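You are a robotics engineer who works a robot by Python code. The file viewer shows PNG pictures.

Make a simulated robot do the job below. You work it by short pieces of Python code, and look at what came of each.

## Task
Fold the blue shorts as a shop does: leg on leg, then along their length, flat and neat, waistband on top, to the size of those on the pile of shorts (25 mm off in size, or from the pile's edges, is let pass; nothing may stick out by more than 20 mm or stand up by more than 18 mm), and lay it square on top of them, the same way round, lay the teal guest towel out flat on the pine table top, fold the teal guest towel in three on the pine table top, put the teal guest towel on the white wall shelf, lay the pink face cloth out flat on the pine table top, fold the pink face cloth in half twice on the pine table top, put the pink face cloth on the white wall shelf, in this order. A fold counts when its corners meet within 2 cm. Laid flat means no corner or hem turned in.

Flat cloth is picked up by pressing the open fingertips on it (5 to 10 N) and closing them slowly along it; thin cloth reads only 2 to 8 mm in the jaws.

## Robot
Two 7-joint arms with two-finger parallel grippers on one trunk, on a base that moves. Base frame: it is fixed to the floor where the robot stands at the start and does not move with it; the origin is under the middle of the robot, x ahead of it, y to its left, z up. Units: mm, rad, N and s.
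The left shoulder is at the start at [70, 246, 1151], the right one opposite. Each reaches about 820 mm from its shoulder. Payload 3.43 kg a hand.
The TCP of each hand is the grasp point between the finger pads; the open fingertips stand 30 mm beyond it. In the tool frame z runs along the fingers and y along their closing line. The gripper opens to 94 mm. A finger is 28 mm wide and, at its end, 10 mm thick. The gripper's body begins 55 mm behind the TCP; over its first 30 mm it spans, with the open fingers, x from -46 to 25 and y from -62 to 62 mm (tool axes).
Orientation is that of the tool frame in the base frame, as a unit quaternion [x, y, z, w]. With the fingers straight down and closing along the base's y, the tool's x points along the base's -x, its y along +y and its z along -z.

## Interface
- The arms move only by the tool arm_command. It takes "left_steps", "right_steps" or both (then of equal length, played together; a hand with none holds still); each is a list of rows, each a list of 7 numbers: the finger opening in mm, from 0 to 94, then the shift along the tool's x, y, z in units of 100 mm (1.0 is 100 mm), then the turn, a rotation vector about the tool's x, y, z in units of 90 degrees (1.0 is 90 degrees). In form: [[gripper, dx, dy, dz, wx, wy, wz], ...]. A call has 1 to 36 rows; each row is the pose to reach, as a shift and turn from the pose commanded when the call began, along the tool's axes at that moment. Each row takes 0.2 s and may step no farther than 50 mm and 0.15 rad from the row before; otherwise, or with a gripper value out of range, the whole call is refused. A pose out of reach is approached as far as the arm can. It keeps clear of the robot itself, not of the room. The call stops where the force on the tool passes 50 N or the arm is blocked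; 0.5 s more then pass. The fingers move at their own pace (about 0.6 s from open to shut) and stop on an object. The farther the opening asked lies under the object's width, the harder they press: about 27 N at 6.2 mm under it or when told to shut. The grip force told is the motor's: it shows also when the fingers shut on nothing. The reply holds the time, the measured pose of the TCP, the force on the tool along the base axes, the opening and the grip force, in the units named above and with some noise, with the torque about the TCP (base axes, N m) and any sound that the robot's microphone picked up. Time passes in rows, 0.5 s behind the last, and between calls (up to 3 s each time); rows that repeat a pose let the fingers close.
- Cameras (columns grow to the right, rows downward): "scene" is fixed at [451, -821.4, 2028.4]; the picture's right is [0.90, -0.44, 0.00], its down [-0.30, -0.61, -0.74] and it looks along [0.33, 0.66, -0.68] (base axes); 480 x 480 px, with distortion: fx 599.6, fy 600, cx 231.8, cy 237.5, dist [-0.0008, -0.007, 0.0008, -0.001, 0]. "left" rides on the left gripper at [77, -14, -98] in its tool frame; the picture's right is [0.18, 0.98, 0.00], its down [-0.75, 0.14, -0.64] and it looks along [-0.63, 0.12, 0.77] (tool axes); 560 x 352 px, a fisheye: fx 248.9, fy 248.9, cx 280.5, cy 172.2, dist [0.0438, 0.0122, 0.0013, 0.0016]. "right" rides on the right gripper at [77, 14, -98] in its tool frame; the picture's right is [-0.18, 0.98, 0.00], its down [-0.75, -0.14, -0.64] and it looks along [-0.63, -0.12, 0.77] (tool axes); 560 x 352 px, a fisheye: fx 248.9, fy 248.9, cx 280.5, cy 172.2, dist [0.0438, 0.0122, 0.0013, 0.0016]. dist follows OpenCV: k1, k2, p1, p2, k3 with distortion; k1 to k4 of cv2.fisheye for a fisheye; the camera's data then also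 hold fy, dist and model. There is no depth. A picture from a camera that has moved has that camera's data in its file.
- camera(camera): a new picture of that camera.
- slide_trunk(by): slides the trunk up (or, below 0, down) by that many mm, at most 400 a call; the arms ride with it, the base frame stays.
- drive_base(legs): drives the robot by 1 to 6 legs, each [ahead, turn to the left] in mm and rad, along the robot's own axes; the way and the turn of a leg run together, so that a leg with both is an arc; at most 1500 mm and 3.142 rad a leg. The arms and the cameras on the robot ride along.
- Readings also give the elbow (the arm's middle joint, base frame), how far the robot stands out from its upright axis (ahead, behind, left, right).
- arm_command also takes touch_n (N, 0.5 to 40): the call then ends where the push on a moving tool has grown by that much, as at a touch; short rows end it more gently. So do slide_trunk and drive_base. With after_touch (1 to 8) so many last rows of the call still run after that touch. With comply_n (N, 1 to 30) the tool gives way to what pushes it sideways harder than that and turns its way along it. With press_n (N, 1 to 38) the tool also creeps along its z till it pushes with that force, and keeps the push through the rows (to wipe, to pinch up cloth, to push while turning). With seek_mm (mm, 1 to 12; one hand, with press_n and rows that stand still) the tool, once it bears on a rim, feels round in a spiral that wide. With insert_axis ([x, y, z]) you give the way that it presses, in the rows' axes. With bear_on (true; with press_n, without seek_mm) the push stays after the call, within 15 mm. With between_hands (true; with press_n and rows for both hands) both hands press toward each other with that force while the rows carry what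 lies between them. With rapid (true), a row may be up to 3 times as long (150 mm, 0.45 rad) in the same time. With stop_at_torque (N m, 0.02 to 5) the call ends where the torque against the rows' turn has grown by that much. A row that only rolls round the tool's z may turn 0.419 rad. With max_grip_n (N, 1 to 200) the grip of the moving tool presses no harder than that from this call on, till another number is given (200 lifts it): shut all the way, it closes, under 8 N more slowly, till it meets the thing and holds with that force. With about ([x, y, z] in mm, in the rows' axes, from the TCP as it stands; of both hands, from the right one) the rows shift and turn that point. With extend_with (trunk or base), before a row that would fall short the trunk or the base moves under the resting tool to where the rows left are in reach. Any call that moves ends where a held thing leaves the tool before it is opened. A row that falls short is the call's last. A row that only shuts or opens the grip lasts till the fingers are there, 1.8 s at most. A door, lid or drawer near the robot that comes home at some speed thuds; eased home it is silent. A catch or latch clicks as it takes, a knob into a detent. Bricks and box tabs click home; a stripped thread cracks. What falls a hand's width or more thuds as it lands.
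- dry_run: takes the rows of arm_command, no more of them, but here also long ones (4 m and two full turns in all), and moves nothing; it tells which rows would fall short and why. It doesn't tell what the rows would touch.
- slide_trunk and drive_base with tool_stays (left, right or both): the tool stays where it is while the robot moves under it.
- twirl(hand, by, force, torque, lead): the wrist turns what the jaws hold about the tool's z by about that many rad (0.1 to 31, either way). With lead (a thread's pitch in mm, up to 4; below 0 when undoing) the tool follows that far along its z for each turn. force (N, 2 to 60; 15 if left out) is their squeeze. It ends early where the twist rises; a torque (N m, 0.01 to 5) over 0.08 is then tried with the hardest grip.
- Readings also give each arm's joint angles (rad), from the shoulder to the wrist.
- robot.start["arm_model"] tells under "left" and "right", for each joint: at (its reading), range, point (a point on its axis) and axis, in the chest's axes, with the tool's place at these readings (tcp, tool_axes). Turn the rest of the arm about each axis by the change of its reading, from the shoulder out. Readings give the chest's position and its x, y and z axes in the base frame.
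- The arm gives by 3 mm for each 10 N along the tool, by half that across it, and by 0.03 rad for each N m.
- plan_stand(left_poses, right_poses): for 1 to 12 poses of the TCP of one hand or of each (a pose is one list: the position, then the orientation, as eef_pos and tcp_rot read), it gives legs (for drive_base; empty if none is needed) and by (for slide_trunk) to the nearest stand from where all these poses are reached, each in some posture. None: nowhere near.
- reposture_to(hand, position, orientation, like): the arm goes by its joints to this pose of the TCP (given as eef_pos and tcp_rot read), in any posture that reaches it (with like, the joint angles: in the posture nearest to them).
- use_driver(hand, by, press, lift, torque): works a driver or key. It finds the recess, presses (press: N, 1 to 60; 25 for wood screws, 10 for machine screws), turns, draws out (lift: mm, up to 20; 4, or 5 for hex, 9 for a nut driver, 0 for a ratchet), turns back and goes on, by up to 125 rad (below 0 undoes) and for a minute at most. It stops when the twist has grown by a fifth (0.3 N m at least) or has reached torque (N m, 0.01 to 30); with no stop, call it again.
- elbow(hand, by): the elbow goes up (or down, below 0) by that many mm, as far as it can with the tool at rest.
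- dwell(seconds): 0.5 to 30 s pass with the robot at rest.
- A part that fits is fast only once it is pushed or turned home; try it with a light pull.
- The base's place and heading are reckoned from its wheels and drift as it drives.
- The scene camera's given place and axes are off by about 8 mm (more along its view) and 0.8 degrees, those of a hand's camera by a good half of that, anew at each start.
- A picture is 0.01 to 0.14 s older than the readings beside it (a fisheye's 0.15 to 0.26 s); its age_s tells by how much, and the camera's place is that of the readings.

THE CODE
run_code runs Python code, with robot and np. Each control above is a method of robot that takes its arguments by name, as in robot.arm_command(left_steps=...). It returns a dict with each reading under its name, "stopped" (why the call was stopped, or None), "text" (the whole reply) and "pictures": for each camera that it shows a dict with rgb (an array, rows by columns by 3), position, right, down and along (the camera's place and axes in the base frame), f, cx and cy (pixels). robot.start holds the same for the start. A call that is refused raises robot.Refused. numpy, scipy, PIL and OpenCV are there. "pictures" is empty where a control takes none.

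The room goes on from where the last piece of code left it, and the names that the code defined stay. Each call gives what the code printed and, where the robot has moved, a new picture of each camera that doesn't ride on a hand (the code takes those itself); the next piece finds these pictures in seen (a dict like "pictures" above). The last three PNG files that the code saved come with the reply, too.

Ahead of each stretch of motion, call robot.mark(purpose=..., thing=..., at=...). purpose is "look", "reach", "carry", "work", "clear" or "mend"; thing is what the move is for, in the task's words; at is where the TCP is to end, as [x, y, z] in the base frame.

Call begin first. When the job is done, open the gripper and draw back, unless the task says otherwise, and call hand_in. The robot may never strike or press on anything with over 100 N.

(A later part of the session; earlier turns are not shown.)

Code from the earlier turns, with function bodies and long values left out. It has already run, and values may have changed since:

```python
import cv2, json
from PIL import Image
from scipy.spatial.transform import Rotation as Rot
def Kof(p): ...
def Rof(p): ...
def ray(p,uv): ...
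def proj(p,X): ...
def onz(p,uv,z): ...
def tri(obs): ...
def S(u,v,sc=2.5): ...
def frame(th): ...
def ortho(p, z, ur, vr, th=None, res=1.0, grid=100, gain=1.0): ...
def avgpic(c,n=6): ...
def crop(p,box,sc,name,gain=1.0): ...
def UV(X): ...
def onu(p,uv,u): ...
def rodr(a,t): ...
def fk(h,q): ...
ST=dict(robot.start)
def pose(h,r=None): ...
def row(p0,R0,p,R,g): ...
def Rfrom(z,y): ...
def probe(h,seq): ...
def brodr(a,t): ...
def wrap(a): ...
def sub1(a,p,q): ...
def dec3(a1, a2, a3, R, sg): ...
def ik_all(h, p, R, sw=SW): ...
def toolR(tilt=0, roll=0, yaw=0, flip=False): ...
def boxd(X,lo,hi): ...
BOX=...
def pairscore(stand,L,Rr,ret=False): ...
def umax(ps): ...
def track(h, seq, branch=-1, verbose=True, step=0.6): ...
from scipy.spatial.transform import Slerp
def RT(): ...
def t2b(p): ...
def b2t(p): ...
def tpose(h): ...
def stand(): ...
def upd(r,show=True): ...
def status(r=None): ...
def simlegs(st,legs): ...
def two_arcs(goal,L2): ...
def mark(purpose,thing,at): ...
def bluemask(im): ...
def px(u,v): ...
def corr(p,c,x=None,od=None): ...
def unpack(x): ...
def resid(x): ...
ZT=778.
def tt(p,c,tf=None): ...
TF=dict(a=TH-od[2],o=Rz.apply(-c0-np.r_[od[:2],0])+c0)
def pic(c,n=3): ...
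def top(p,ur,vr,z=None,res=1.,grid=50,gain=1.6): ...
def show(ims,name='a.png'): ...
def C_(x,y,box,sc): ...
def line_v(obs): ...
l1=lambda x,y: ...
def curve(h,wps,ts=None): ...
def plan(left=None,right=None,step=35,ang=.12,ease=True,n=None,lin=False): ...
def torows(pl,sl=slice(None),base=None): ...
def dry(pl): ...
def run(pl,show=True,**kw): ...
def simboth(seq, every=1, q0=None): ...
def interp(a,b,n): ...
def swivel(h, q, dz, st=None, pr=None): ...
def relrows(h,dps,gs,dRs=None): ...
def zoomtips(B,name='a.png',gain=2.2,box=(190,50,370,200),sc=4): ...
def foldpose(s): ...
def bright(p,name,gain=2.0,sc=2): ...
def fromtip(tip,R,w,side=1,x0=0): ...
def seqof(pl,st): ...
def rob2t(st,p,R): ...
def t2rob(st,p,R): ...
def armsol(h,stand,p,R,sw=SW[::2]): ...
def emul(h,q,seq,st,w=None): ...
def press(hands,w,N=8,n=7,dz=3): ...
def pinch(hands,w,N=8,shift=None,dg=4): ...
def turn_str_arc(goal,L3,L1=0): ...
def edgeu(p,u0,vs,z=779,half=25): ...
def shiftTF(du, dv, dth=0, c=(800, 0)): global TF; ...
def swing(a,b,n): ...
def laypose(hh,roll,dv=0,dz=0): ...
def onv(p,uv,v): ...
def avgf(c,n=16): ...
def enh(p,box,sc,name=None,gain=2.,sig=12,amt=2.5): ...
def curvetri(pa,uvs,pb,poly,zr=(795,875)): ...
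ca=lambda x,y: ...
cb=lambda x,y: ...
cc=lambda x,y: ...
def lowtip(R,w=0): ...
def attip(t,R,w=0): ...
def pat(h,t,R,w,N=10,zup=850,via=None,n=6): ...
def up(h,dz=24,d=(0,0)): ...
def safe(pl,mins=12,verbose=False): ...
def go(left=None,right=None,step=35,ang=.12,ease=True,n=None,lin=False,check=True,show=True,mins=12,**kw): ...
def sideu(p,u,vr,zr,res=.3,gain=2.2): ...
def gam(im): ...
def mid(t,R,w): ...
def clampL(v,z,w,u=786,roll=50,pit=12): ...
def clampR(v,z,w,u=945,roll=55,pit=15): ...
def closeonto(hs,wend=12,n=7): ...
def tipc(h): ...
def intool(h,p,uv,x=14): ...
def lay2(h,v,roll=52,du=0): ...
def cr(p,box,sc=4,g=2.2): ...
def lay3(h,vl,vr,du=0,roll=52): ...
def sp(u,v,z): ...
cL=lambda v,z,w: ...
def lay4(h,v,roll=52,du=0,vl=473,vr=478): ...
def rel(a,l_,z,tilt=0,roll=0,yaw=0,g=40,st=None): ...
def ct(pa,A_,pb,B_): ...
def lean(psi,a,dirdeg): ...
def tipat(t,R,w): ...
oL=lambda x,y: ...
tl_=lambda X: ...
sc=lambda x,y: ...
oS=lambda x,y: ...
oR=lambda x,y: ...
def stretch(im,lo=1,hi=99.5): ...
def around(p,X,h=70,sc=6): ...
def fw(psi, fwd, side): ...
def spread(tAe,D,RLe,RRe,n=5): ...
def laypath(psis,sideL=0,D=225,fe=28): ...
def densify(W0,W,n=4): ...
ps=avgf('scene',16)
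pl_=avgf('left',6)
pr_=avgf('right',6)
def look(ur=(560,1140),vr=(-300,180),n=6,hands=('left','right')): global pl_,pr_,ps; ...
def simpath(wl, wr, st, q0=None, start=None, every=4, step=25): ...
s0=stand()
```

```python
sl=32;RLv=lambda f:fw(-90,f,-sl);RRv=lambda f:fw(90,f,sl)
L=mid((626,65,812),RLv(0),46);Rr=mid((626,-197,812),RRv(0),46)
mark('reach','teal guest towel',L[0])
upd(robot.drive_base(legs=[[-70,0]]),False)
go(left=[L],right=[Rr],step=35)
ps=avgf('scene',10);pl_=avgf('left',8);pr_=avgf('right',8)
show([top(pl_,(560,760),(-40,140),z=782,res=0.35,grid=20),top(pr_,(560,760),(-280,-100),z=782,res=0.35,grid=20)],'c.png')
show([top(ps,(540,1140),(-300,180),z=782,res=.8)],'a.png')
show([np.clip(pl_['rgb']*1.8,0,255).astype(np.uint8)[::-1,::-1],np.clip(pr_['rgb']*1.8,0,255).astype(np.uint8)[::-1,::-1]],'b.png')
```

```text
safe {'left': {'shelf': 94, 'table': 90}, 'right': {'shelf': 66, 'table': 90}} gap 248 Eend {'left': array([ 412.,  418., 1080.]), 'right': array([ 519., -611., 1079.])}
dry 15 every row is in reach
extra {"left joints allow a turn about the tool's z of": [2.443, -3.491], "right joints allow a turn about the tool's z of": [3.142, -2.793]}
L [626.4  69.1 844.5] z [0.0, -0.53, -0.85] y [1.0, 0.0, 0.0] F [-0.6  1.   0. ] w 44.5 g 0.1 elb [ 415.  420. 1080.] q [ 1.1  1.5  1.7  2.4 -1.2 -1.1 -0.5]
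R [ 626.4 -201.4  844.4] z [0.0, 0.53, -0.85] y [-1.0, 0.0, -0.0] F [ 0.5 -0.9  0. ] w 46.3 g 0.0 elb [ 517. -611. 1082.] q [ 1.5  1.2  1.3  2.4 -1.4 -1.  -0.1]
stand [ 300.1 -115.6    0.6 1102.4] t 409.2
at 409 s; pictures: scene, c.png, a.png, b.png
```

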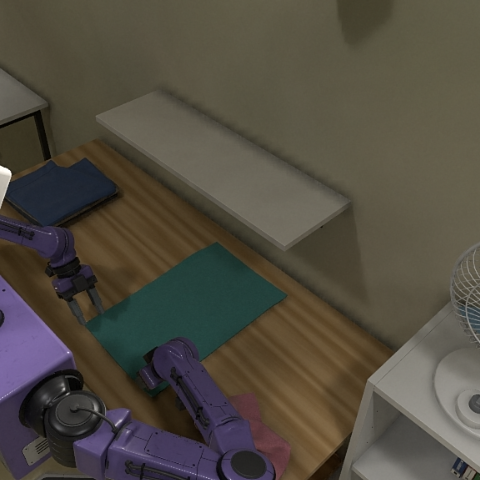

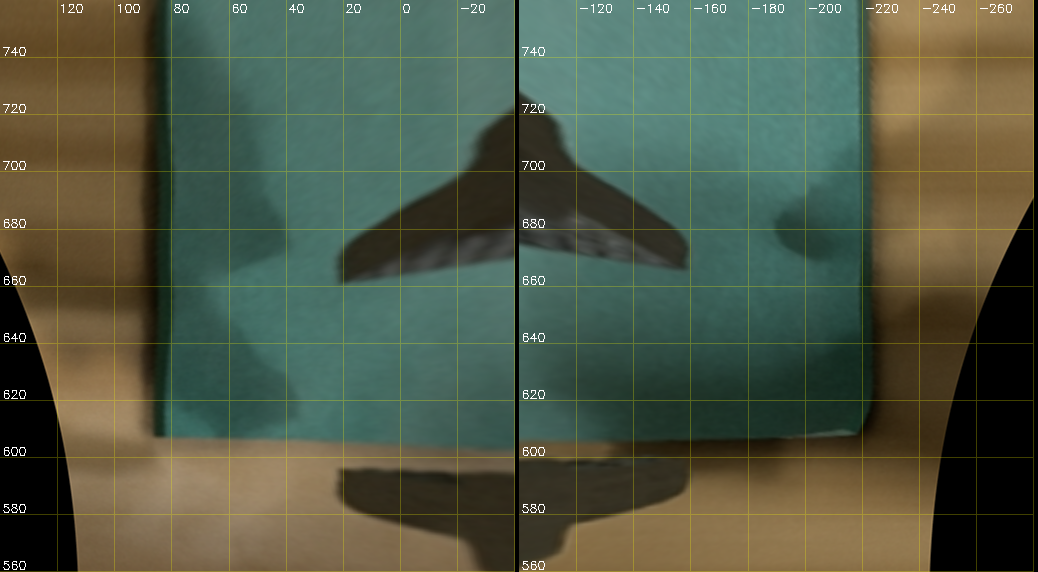

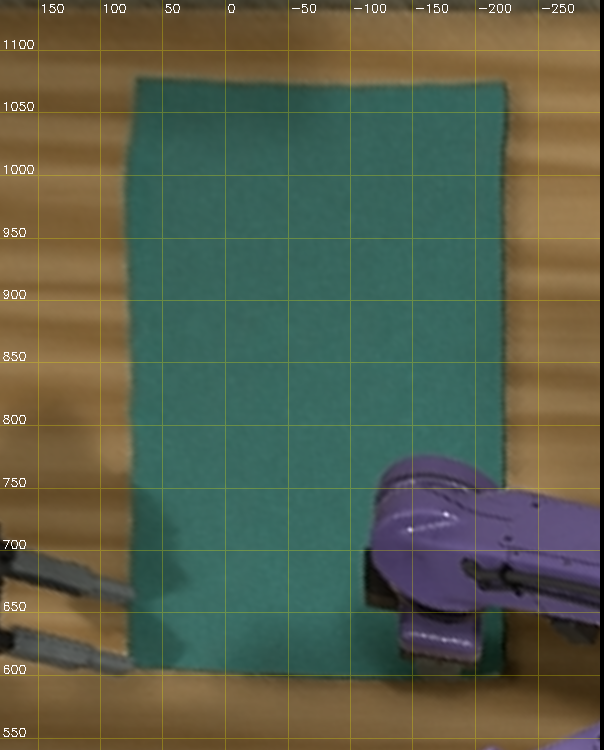

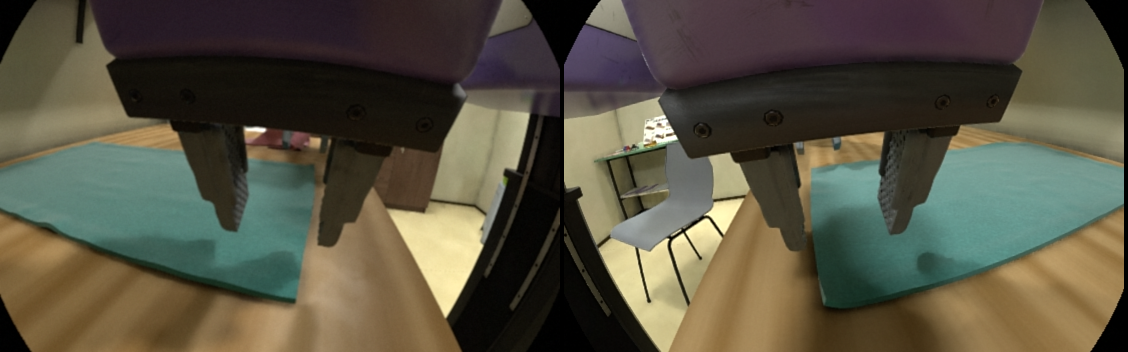

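```python
L=mid((636,63,790),RLv(0),44);Rr=mid((636,-199,790),RRv(0),44)
go(left=[L],right=[Rr],step=16,check=False,show=False)
press(['left','right'],44,8)
mark('work','teal guest towel',L[0]+[19,0,-8])
pinch(['left','right'],44,8,shift={'left':(18,0,0),'right':(18,0,0)})
def hp(n=6,g=1.8,name='b.png'):
    global pl_,pr_
    pl_=avgf('left',n);pr_=avgf('right',n)
    show([np.clip(pl_['rgb']*g,0,255).astype(np.uint8)[::-1,::-1],np.clip(pr_['rgb']*g,0,255).astype(np.uint8)[::-1,::-1]],name)
def zoomtips(name='c.png',h=70,sc=5):
    o=[]
    for p,hh in((pl_,'left'),(pr_,'right')):
        P,R=tpose(hh);o.append(around(p,P+R.apply([0,0,26]),h,sc)[0][::-1,::-1])
    show(o,name)
hp();zoomtips()
```

```text
extra {'left_mean force': [-0.42, 1.76, 4.94], 'right_mean force': [0.51, -2.1, 5.22], "left joints allow a turn about the tool's z of": [2.443, -3.491], "right joints allow a turn about the tool's z of": [3.142, -2.793]}
L [635.4  62.7 814.7] z [0.0, -0.53, -0.85] y [1.0, -0.0, 0.01] F [0.4 2.  7.3] w 44.4 g 0.2 elb [ 432.  415. 1065.] q [ 1.   1.4  1.7  2.4 -1.3 -1.  -0.5]
R [ 635.5 -199.7  815.5] z [0.0, 0.53, -0.85] y [-1.0, -0.0, -0.0] F [-0.1 -2.5  7.3] w 43.3 g 0.1 elb [ 527. -604. 1068.] q [ 1.4  1.1  1.3  2.4 -1.5 -0.9 -0.1]
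stand [ 300.1 -115.6    0.6 1102.2] t 412.0
extra {'left_mean force': [-3.15, -0.82, 9.27], 'right_mean force': [-1.24, -1.27, 9.2], "left joints allow a turn about the tool's z of": [2.443, -3.491], "right joints allow a turn about the tool's z of": [3.142, -2.793]}
L [652.1  61.4 814.9] z [-0.0, -0.54, -0.84] y [1.0, -0.01, 0.0] F [-2.9  1.   9.8] w 6.4 g 16.0 elb [ 445.  411. 1060.] q [ 1.1  1.4  1.7  2.3 -1.2 -1.1 -0.5]
R [ 652.4 -198.   815.5] z [-0.0, 0.53, -0.85] y [-1.0, -0.0, 0.0] F [-1.7 -1.   7.3] w 8.5 g 26.3 elb [ 535. -599. 1069.] q [ 1.4  1.1  1.3  2.3 -1.4 -0.9 -0.2]
stand [ 300.1 -115.6    0.6 1102.1] t 420.3
at 420 s; pictures: scene, b.png, c.png
```

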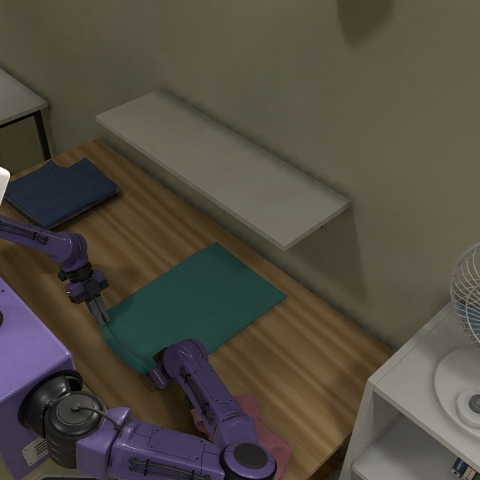

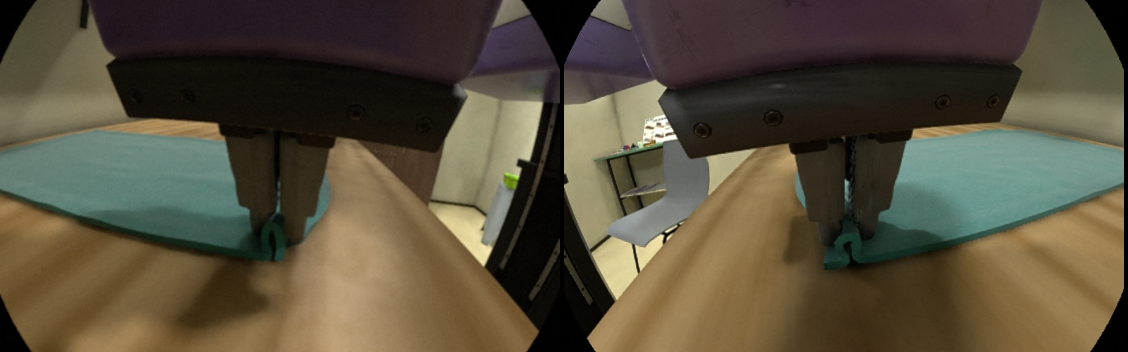

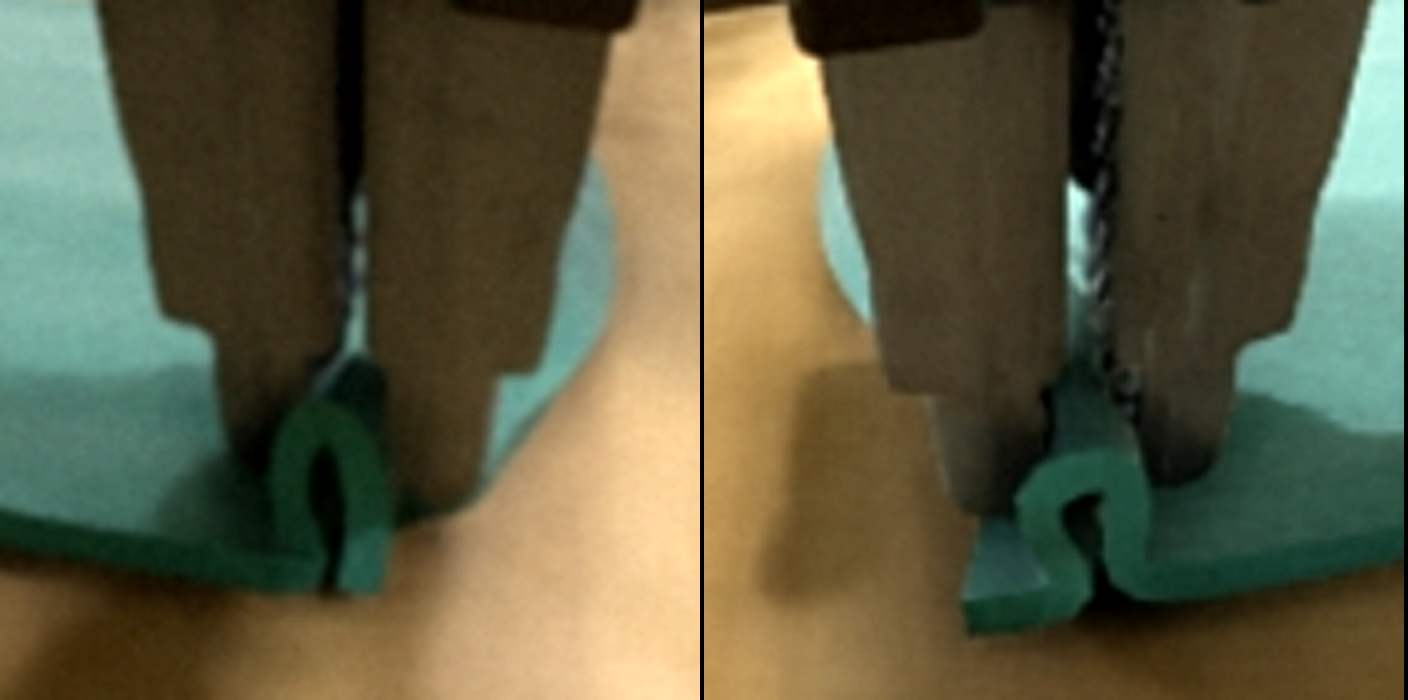

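```python
P=[(660,800,0,0),(682,832,0,1),(722,858,-5,2),(770,865,-12,2),(822,846,-20,2),(860,806,-25,2)]
vL,vR=62.5,-198.5
WL=[mid((u,vL+s,z),RLv(f),0) for u,z,f,s in P];WR=[mid((u,vR-s,z),RRv(f),0) for u,z,f,s in P]
mark('work','teal guest towel',WL[-1][0])
go(left=WL,right=WR,step=20)
ps=avgf('scene',10);hp();zoomtips(h=90,sc=4)
show([top(ps,(540,1140),(-300,180),z=785,res=.8)],'a.png')
```

```text
safe {'left': {'shelf': 48, 'table': 62}, 'right': {'shelf': 48, 'table': 63}} gap 239 Eend {'left': array([ 622.,  256., 1037.]), 'right': array([ 647., -447., 1057.])}
dry 17 every row is in reach
extra {"left joints allow a turn about the tool's z of": [2.793, -4.014], "right joints allow a turn about the tool's z of": [4.014, -2.793]}
L [875.2  69.6 831.7] z [-0.36, -0.53, -0.77] y [0.91, 0.01, -0.42] F [-0.1 -1.1  0.3] w 4.5 g 27.2 elb [ 624.  257. 1037.] q [ 1.3  0.5  1.7  0.9 -0.4 -1.9 -0.5]
R [ 875.4 -204.   831.5] z [-0.36, 0.53, -0.77] y [-0.91, 0.0, 0.42] F [-0.   2.2  0.6] w 8.3 g 25.2 elb [ 648. -444. 1058.] q [ 1.4  0.4  1.4  0.9 -0.3 -1.7 -0.5]
stand [ 300.1 -115.6    0.6 1101.1] t 424.0
at 424 s; pictures: scene, b.png, c.png, a.png
```

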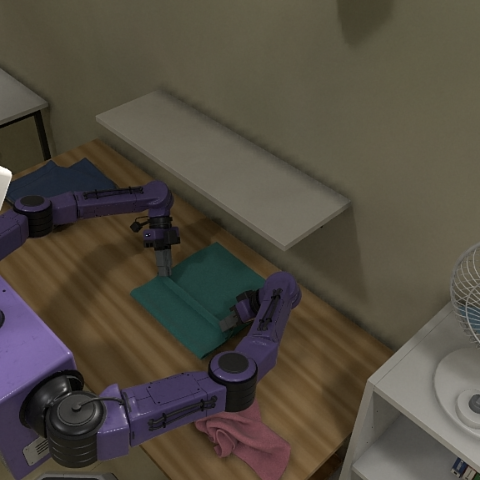

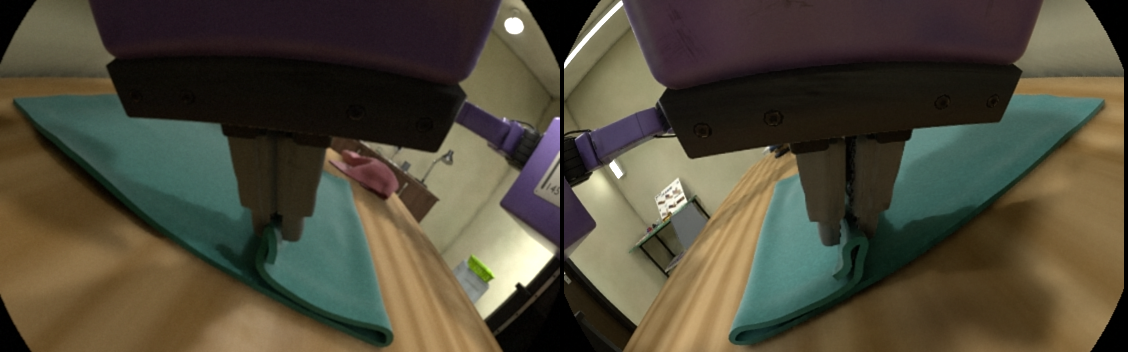

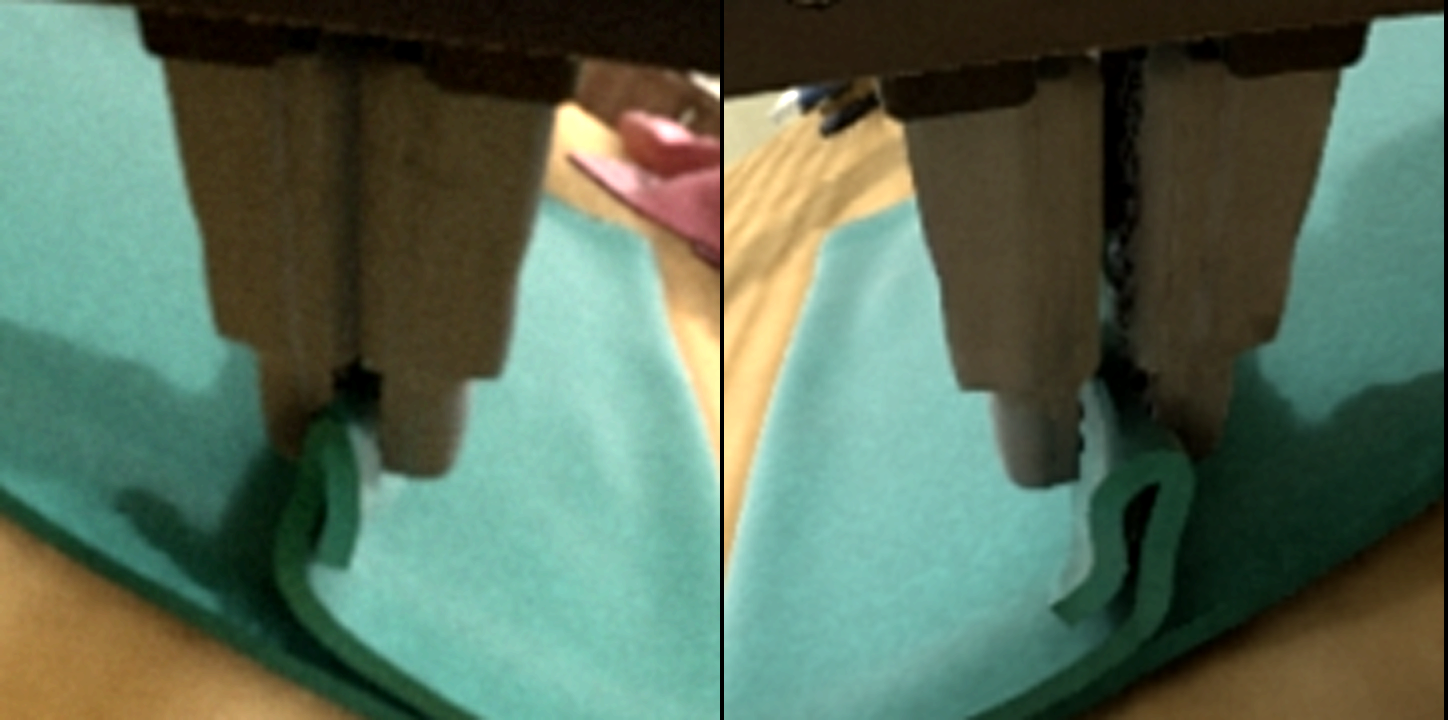

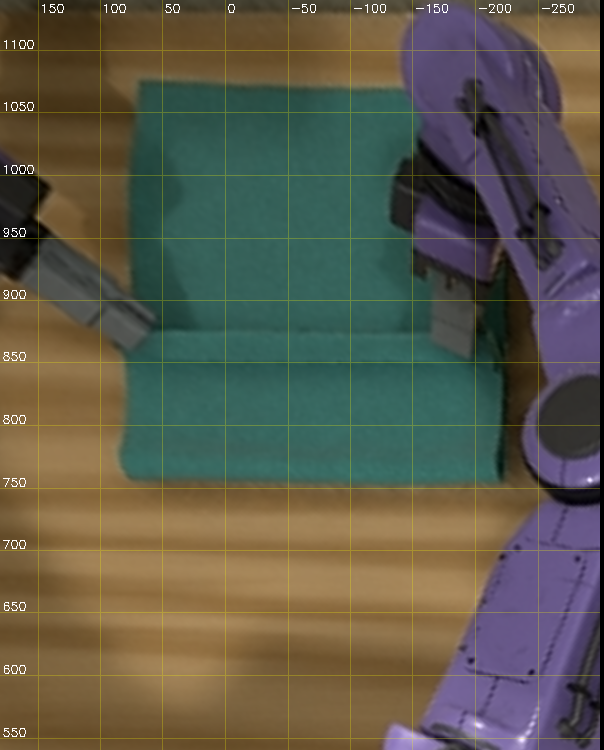

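```python
show([top(pl_,(720,900),(20,140),z=785,res=0.3,grid=20),top(pr_,(720,900),(-280,-160),z=785,res=0.3,grid=20)],'d.png')
P=[(866,804,-25,2,0),(870,810,-18,2,45),(882,812,-5,2,84)]
WL=[mid((u,vL+s,z),RLv(f),w) for u,z,f,s,w in P];WR=[mid((u,vR-s,z),RRv(f),w) for u,z,f,s,w in P]
mark('clear','teal guest towel',WL[-1][0])
go(left=WL,right=WR,step=20,ease=False)
ps=avgf('scene',10);hp();zoomtips(h=110,sc=3)
show([top(ps,(540,1140),(-300,180),z=785,res=.8)],'a.png')
```

```text
safe {'left': {'shelf': 65, 'table': 71}, 'right': {'shelf': 65, 'table': 71}} gap 251 Eend {'left': array([ 594.,  304., 1041.]), 'right': array([ 630., -494., 1075.])}
dry 4 every row is in reach
extra {"left joints allow a turn about the tool's z of": [2.443, -4.538], "right joints allow a turn about the tool's z of": [4.538, -2.618]}
L [885.4  68.7 844.8] z [-0.07, -0.53, -0.85] y [1.0, -0.0, -0.09] F [-0.7  1.  -0.2] w 83.6 g 0.0 elb [ 594.  306. 1039.] q [ 1.3  0.7  1.7  1.2 -0.8 -1.6 -0.7]
R [ 885.  -205.6  845.3] z [-0.08, 0.53, -0.84] y [-1.0, -0.01, 0.09] F [-0.2 -0.  -0.2] w 84.1 g 0.2 elb [ 629. -494. 1071.] q [ 1.5  0.6  1.5  1.3 -0.7 -1.3 -0.7]
stand [ 300.1 -115.6    0.6 1102.1] t 425.4
at 425 s; pictures: scene, b.png, c.png, a.png
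```

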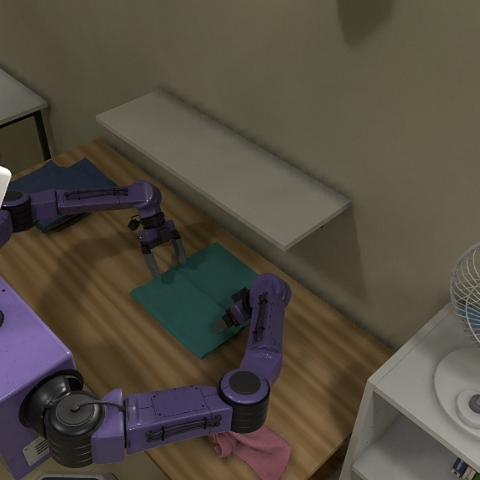

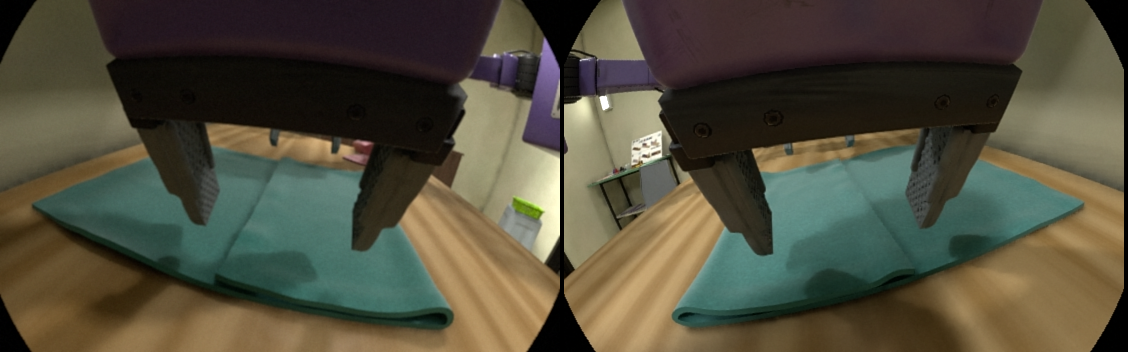

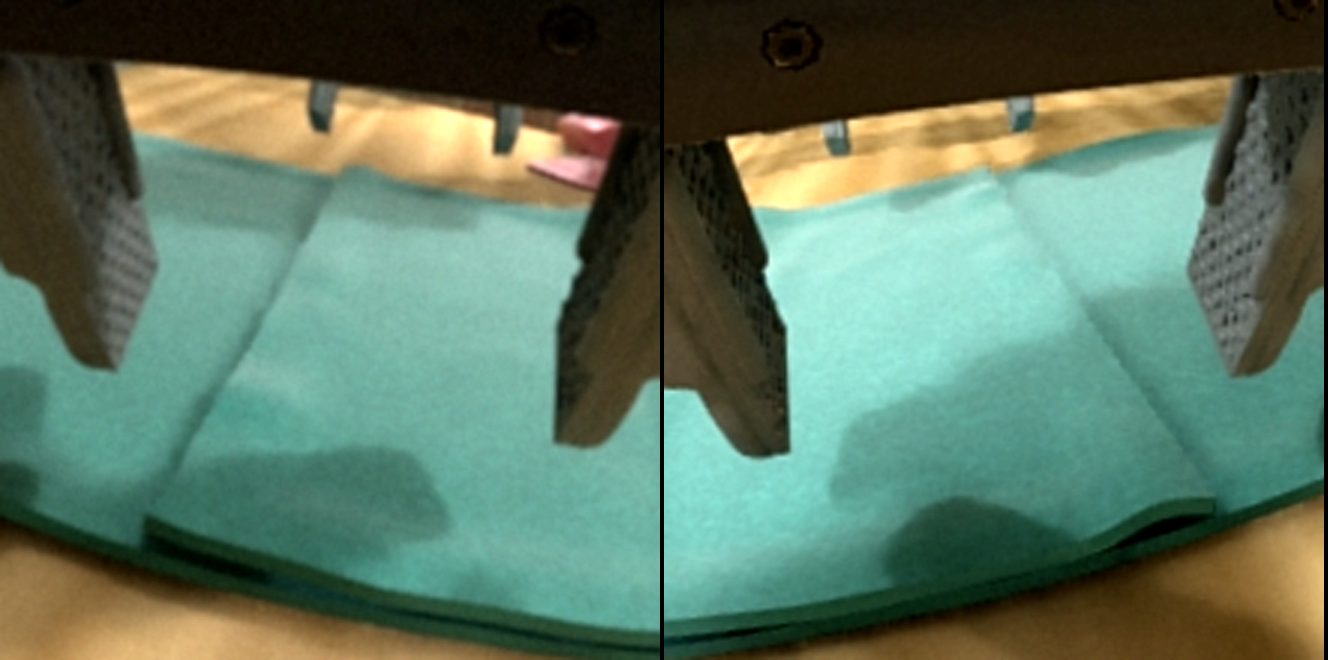

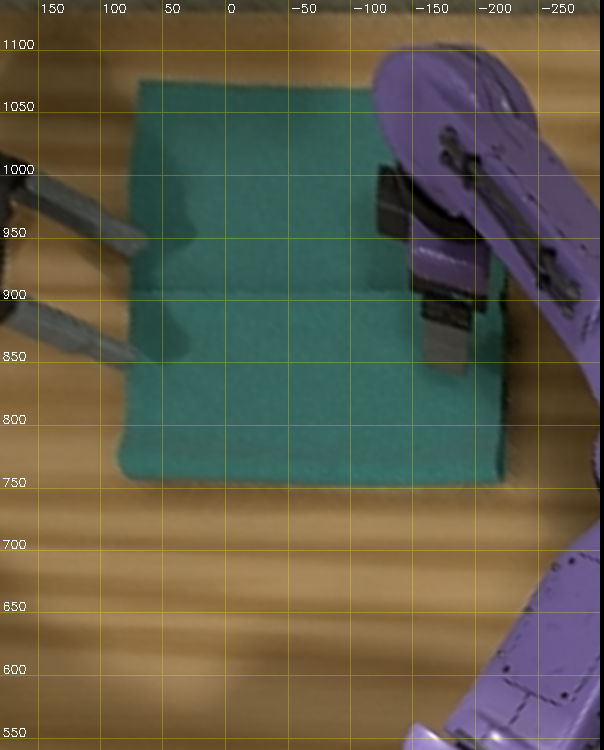

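```python
def sidev(p,v,ur,zr,res=.3,grid=20,gain=1.8):
    us=np.arange(ur[0],ur[1],res);zs=np.arange(zr[1],zr[0],-res);U,Z=np.meshgrid(us,zs)
    uv=proj(p,np.stack([U,np.full_like(U,v),Z],-1).reshape(-1,3)).reshape(len(zs),len(us),2).astype(np.float32)
    im=np.clip(cv2.remap(p['rgb'].astype(np.float32),uv[...,0],uv[...,1],cv2.INTER_CUBIC)*gain,0,255).astype(np.uint8).copy();ov=im.copy()
    for u in np.arange(np.ceil(ur[0]/grid)*grid,ur[1],grid): x=int((u-ur[0])/res);cv2.line(ov,(x,0),(x,im.shape[0]),(255,255,0),1)
    for z in np.arange(np.ceil(zr[0]/10)*10,zr[1],10): y=int((zr[1]-z)/res);cv2.line(ov,(0,y),(im.shape[1],y),(255,255,0),1)
    im=cv2.addWeighted(ov,.25,im,.75,0)
    for u in np.arange(np.ceil(ur[0]/grid)*grid,ur[1],grid): cv2.putText(im,str(int(u)),(int((u-ur[0])/res)+2,12),0,.4,(255,255,255),1)
    for z in np.arange(np.ceil(zr[0]/10)*10,zr[1],10): cv2.putText(im,str(int(z)),(2,int((zr[1]-z)/res)-2),0,.4,(255,255,255),1)
    return im
Image.fromarray(np.vstack([sidev(pl_,84,(730,1110),(760,815)),sidev(pr_,-219,(730,1110),(760,815))])).save('a.png')
show([top(pl_,(730,1110),(-40,140),z=782,res=0.5,grid=20),top(pr_,(730,1110),(-280,-100),z=782,res=0.5,grid=20)],'c.png')
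```

```text
at 425 s; pictures: a.png, c.png
```

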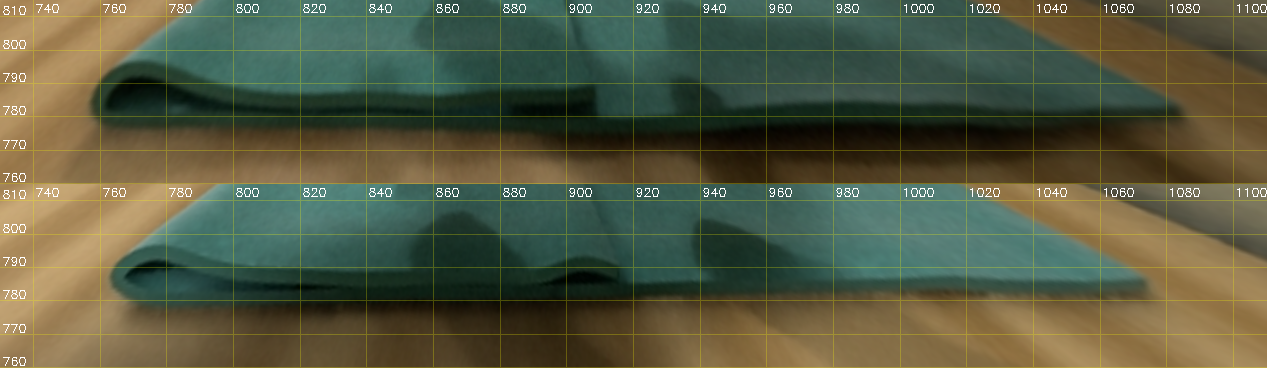

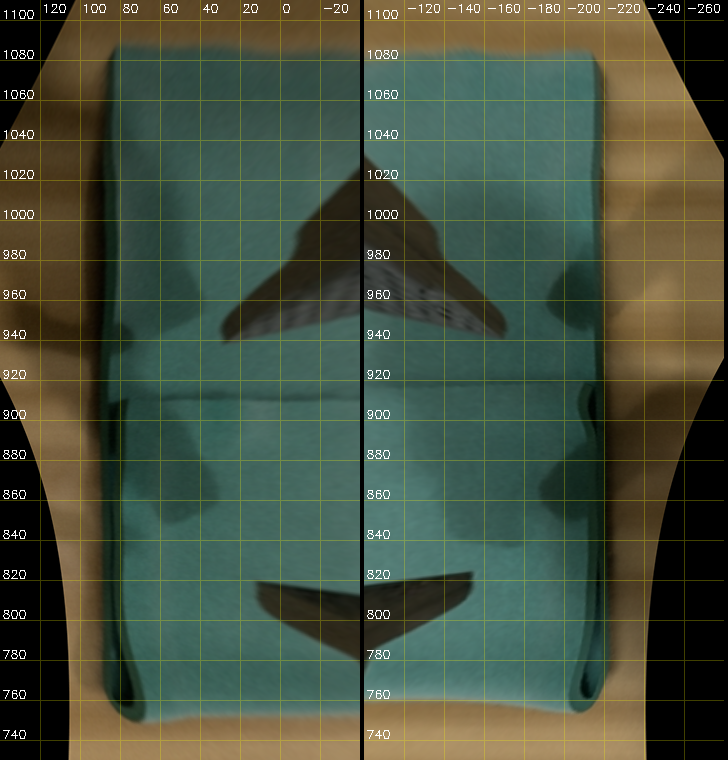

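```python
Rs=RLv(12)
mark('work','teal guest towel',attip((893,66,786),Rs,44)[0])
go(left=[attip((870,66,802),RLv(6),60),attip((880,66,788),Rs,44),attip((882,66,785.6),Rs,44)],step=14,show=False)
print(ST['left_force'])
go(left=[attip((892,66.5,785.6),Rs,44)],step=4,check=False,ease=False,show=False)
print(ST['left_force'])
go(left=[attip((893,66.5,796),Rs,44),mid((925,63,812),RLv(0),44)],right=[mid((900,-199,812),RRv(-2),62),mid((925,-198,812),RRv(0),44)],step=16,check=False)
hp()
Image.fromarray(np.vstack([sidev(pl_,84,(730,1110),(760,815)),sidev(pr_,-217,(730,1110),(760,815))])).save('a.png')
show([top(pl_,(730,1110),(-40,140),z=782,res=0.5,grid=20),top(pr_,(730,1110),(-280,-100),z=782,res=0.5,grid=20)],'c.png')
```

```text
safe {'left': {'shelf': 65, 'table': 65}} gap 253 Eend {'left': array([ 575.,  320., 1024.])}
dry 4 every row is in reach
[-1.2, 0.2, 0.4]
[-1.5, 0.3, 0.7]
extra {"left joints allow a turn about the tool's z of": [2.269, -4.538], "right joints allow a turn about the tool's z of": [4.363, -2.443]}
L [924.9  66.9 844.5] z [0.01, -0.53, -0.85] y [1.0, 0.0, 0.0] F [-0.6 -0.2 -0.1] w 43.5 g 0.0 elb [ 610.  282. 1039.] q [ 1.3  0.6  1.8  1.1 -0.8 -1.5 -0.8]
R [ 925.2 -202.1  845. ] z [0.0, 0.53, -0.85] y [-1.0, -0.0, -0.0] F [-0.8 -0.2  0.1] w 44.1 g 0.1 elb [ 640. -469. 1069.] q [ 1.5  0.5  1.5  1.1 -0.7 -1.3 -0.8]
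stand [ 300.1 -115.6    0.6 1102.5] t 429.1
at 429 s; pictures: scene, b.png, a.png, c.png
```

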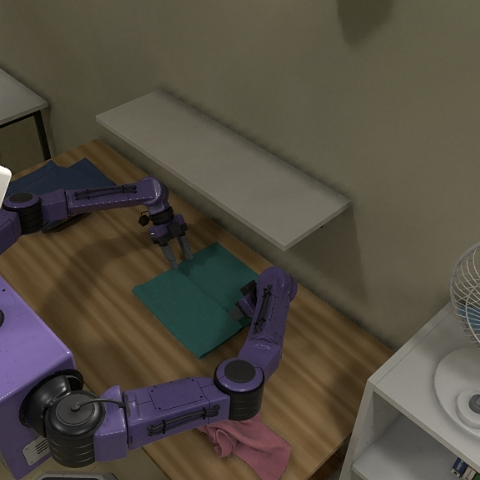

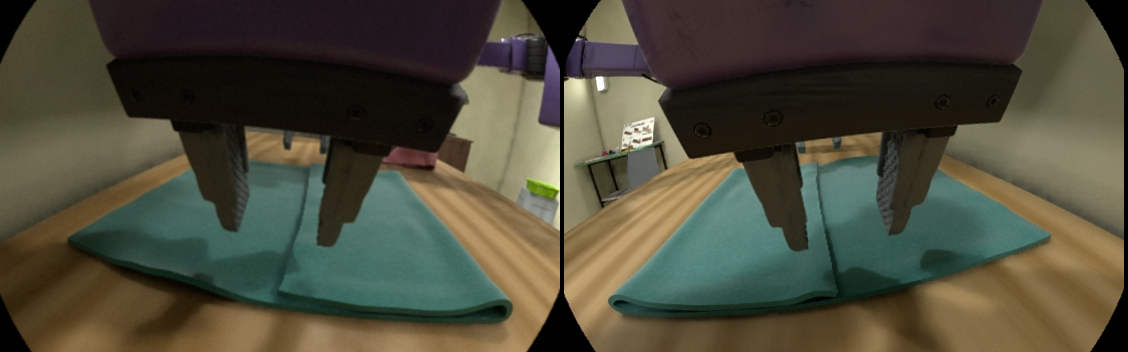

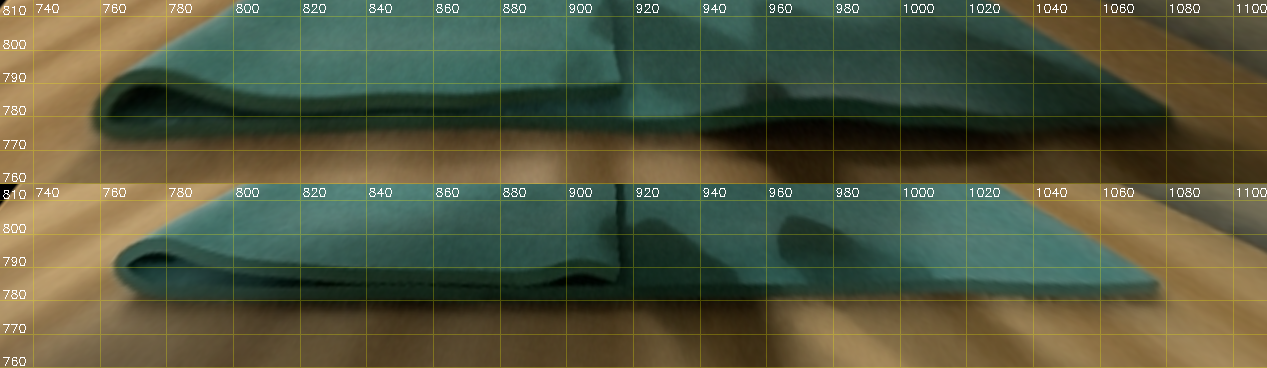

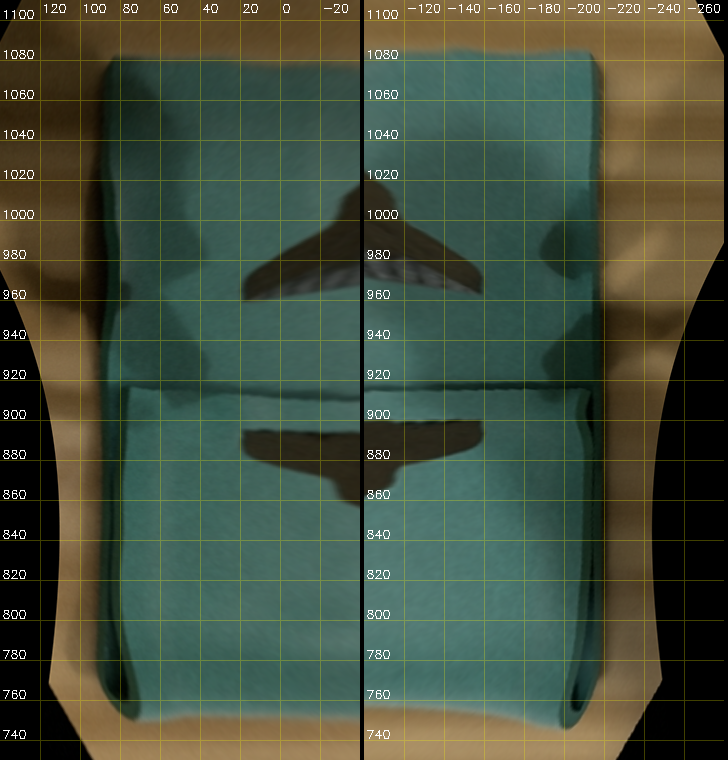

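```python
L=mid((1052,63,800),RLv(0),44);Rr=mid((1052,-195,800),RRv(0),44)
mark('reach','teal guest towel',L[0])
upd(robot.drive_base(legs=[[108,0]]),False)
go(left=[L],right=[Rr],step=16)
hp()
show([top(pl_,(880,1120),(-20,130),z=782,res=0.35,grid=20),top(pr_,(880,1120),(-270,-120),z=782,res=0.35,grid=20)],'c.png')
```

```text
safe {'left': {'shelf': 55, 'table': 78, 'wall': 47}, 'right': {'shelf': 52, 'table': 78, 'wall': 47}} gap 244 Eend {'left': array([ 730.,  254., 1036.]), 'right': array([ 756., -444., 1059.])}
dry 2 every row is in reach
extra {"left joints allow a turn about the tool's z of": [2.269, -4.363], "right joints allow a turn about the tool's z of": [4.363, -2.269]}
L [1051.8   67.1  832.6] z [0.0, -0.53, -0.85] y [1.0, 0.0, -0.0] F [-0.8  0.2 -0.4] w 43.5 g 0.0 elb [ 732.  260. 1036.] q [ 1.3  0.5  1.8  0.9 -0.8 -1.5 -0.9]
R [1052.3 -198.7  832.4] z [0.0, 0.53, -0.85] y [-1.0, -0.0, -0.0] F [-0.8 -0.4  0.3] w 44.1 g 0.1 elb [ 757. -445. 1060.] q [ 1.4  0.4  1.5  0.9 -0.7 -1.3 -0.8]
stand [ 408.  -114.6    0.7 1102.5] t 431.9
at 432 s; pictures: scene, b.png, c.png
```

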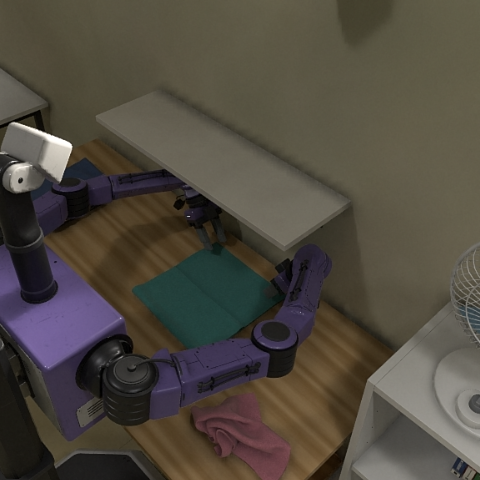

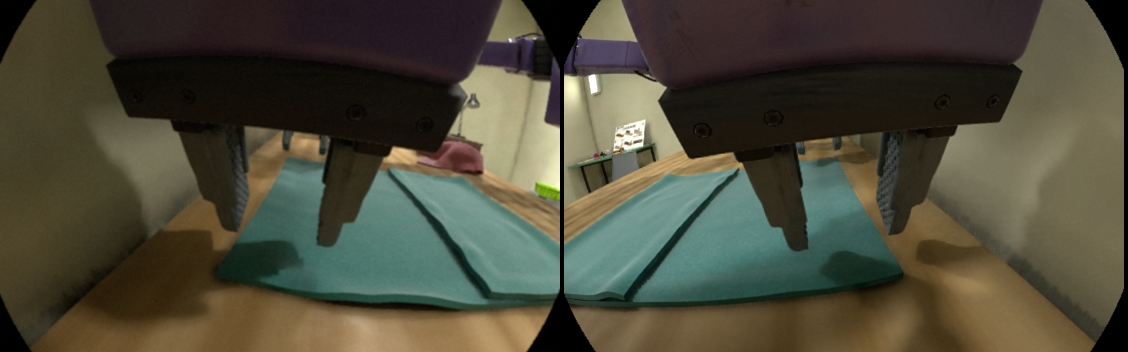

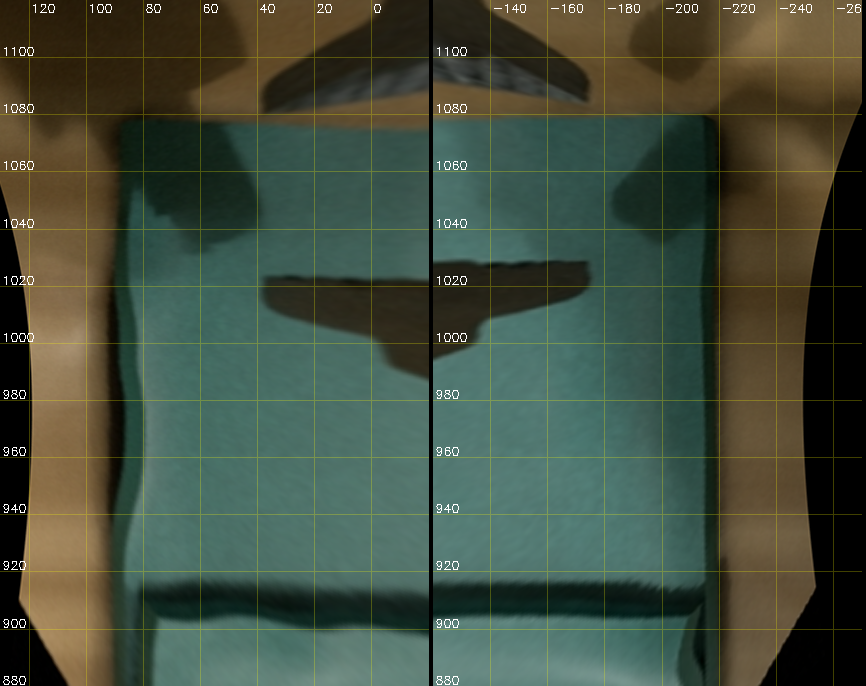

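```python
L=mid((1049,64,789),RLv(0),44);Rr=mid((1051,-195,789),RRv(0),44)
go(left=[L],right=[Rr],step=12,check=False,show=False)
press(['left','right'],44,8)
mark('work','teal guest towel',L[0]+[-18,0,-8])
pinch(['left','right'],44,8,shift={'left':(-18,0,0),'right':(-18,0,0)})
hp();zoomtips()
```

```text
extra {'left_mean force': [-1.21, 2.08, 5.61], 'right_mean force': [1.69, -1.82, 5.95], "left joints allow a turn about the tool's z of": [2.094, -4.363], "right joints allow a turn about the tool's z of": [4.363, -2.269]}
L [1049.3   63.4  814.3] z [0.0, -0.53, -0.85] y [1.0, 0.0, 0.0] F [-1.8  3.2  7.9] w 43.5 g 0.0 elb [ 732.  256. 1029.] q [ 1.3  0.5  1.7  0.9 -0.8 -1.5 -0.9]
R [1050.4 -195.2  815.6] z [0.0, 0.53, -0.85] y [-1.0, 0.0, -0.0] F [ 1.5 -2.7  6.9] w 44.0 g 0.1 elb [ 757. -440. 1052.] q [ 1.4  0.4  1.5  0.9 -0.7 -1.3 -0.9]
stand [ 408.  -114.6    0.7 1102.5] t 434.6
extra {'left_mean force': [0.64, 0.76, 9.58], 'right_mean force': [1.52, -0.29, 9.3], "left joints allow a turn about the tool's z of": [2.269, -4.538], "right joints allow a turn about the tool's z of": [4.363, -2.269]}
L [1031.7   61.4  814.4] z [0.0, -0.53, -0.85] y [1.0, -0.0, 0.01] F [ 1.8 -0.6  7.8] w 8.8 g 22.7 elb [ 722.  276. 1030.] q [ 1.3  0.6  1.7  1.1 -0.8 -1.4 -0.9]
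R [1033.  -193.8  815.4] z [0.0, 0.53, -0.85] y [-1.0, 0.0, -0.0] F [ 0.  -0.3  9.9] w 6.6 g 23.6 elb [ 752. -458. 1058.] q [ 1.4  0.5  1.4  1.1 -0.7 -1.2 -0.8]
stand [ 408.  -114.6    0.7 1102.5] t 442.4
at 442 s; pictures: scene, b.png, c.png
```

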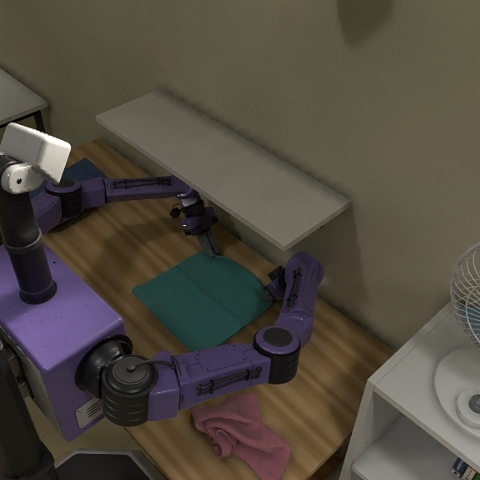

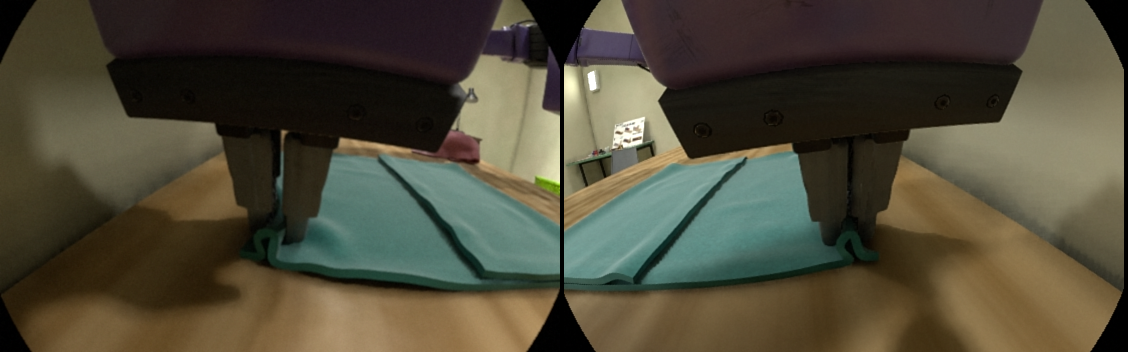

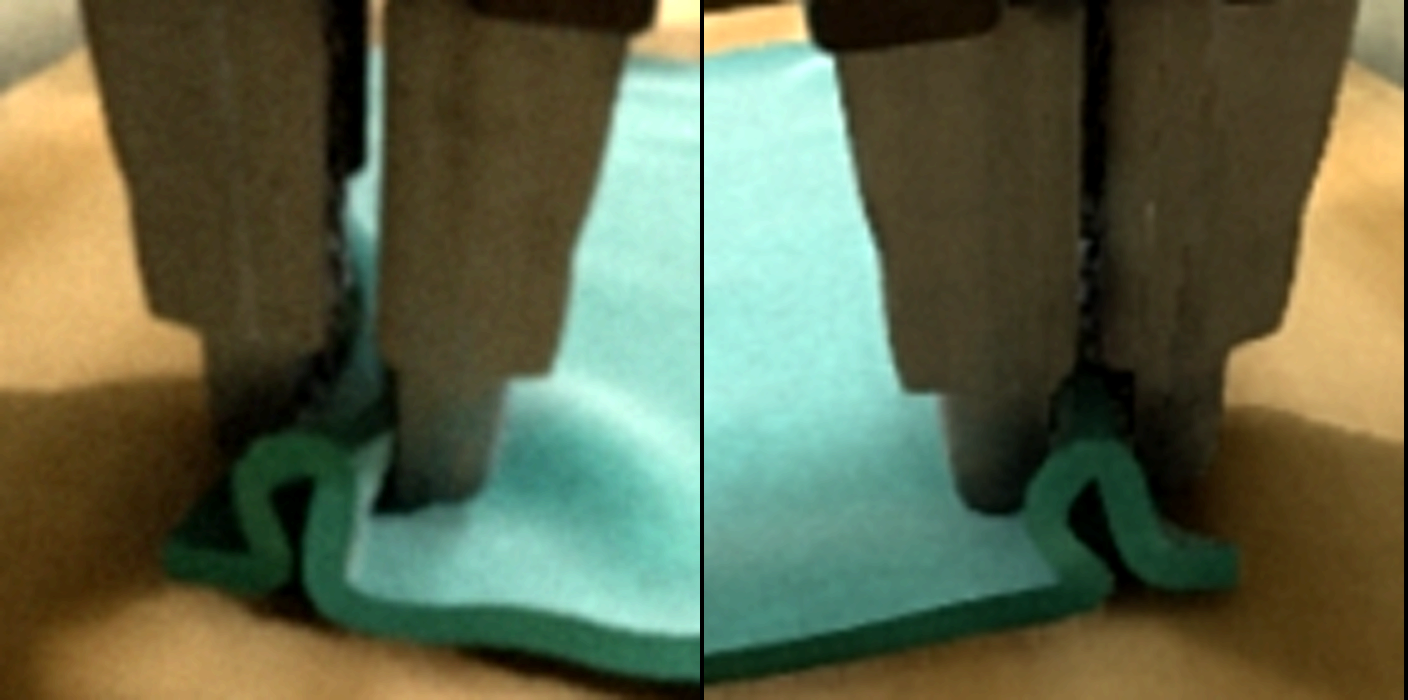

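```python
P=[(1026,800,0,0),(1004,832,0,1),(964,857,5,2),(916,864,12,2),(862,848,20,2),(822,811,22,2)]
vL,vR=63,-195.5
WL=[mid((u-1,vL+s,z),RLv(f),0) for u,z,f,s in P];WR=[mid((u+1,vR-s,z),RRv(f),0) for u,z,f,s in P]
mark('work','teal guest towel',WL[-1][0])
go(left=WL,right=WR,step=20)
ps=avgf('scene',10);hp()
Image.fromarray(np.vstack([sidev(pl_,84,(730,980),(760,835),res=.2),sidev(pr_,-217,(730,980),(760,835),res=.2)])).save('c.png')
show([top(ps,(640,1040),(-300,180),z=790,res=.7)],'a.png')
```

```text
safe {'left': {'shelf': 15, 'table': 62, 'wall': 69}, 'right': {'shelf': 14, 'table': 63, 'wall': 68}} gap 235 Eend {'left': array([ 535.,  416., 1074.]), 'right': array([ 639., -604., 1088.])}
dry 17 every row is in reach
extra {"left joints allow a turn about the tool's z of": [2.443, -3.491], "right joints allow a turn about the tool's z of": [3.142, -4.014]}
L [808.2  68.3 837. ] z [0.31, -0.53, -0.79] y [0.93, 0.0, 0.37] F [-1.3 -2.7 -0.2] w 8.4 g 21.4 elb [ 540.  418. 1072.] q [ 1.2  1.4  1.6  2.4 -1.6 -0.8 -0.5]
R [ 810.6 -201.7  836.1] z [0.31, 0.53, -0.79] y [-0.93, 0.0, -0.37] F [0.1 2.3 0. ] w 5.0 g 19.4 elb [ 638. -603. 1087.] q [ 1.6  1.1  1.2  2.4 -1.9 -0.8 -0. ]
stand [ 408.  -114.6    0.7 1100.1] t 446.4
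at 446 s; pictures: scene, b.png, c.png, a.png
```

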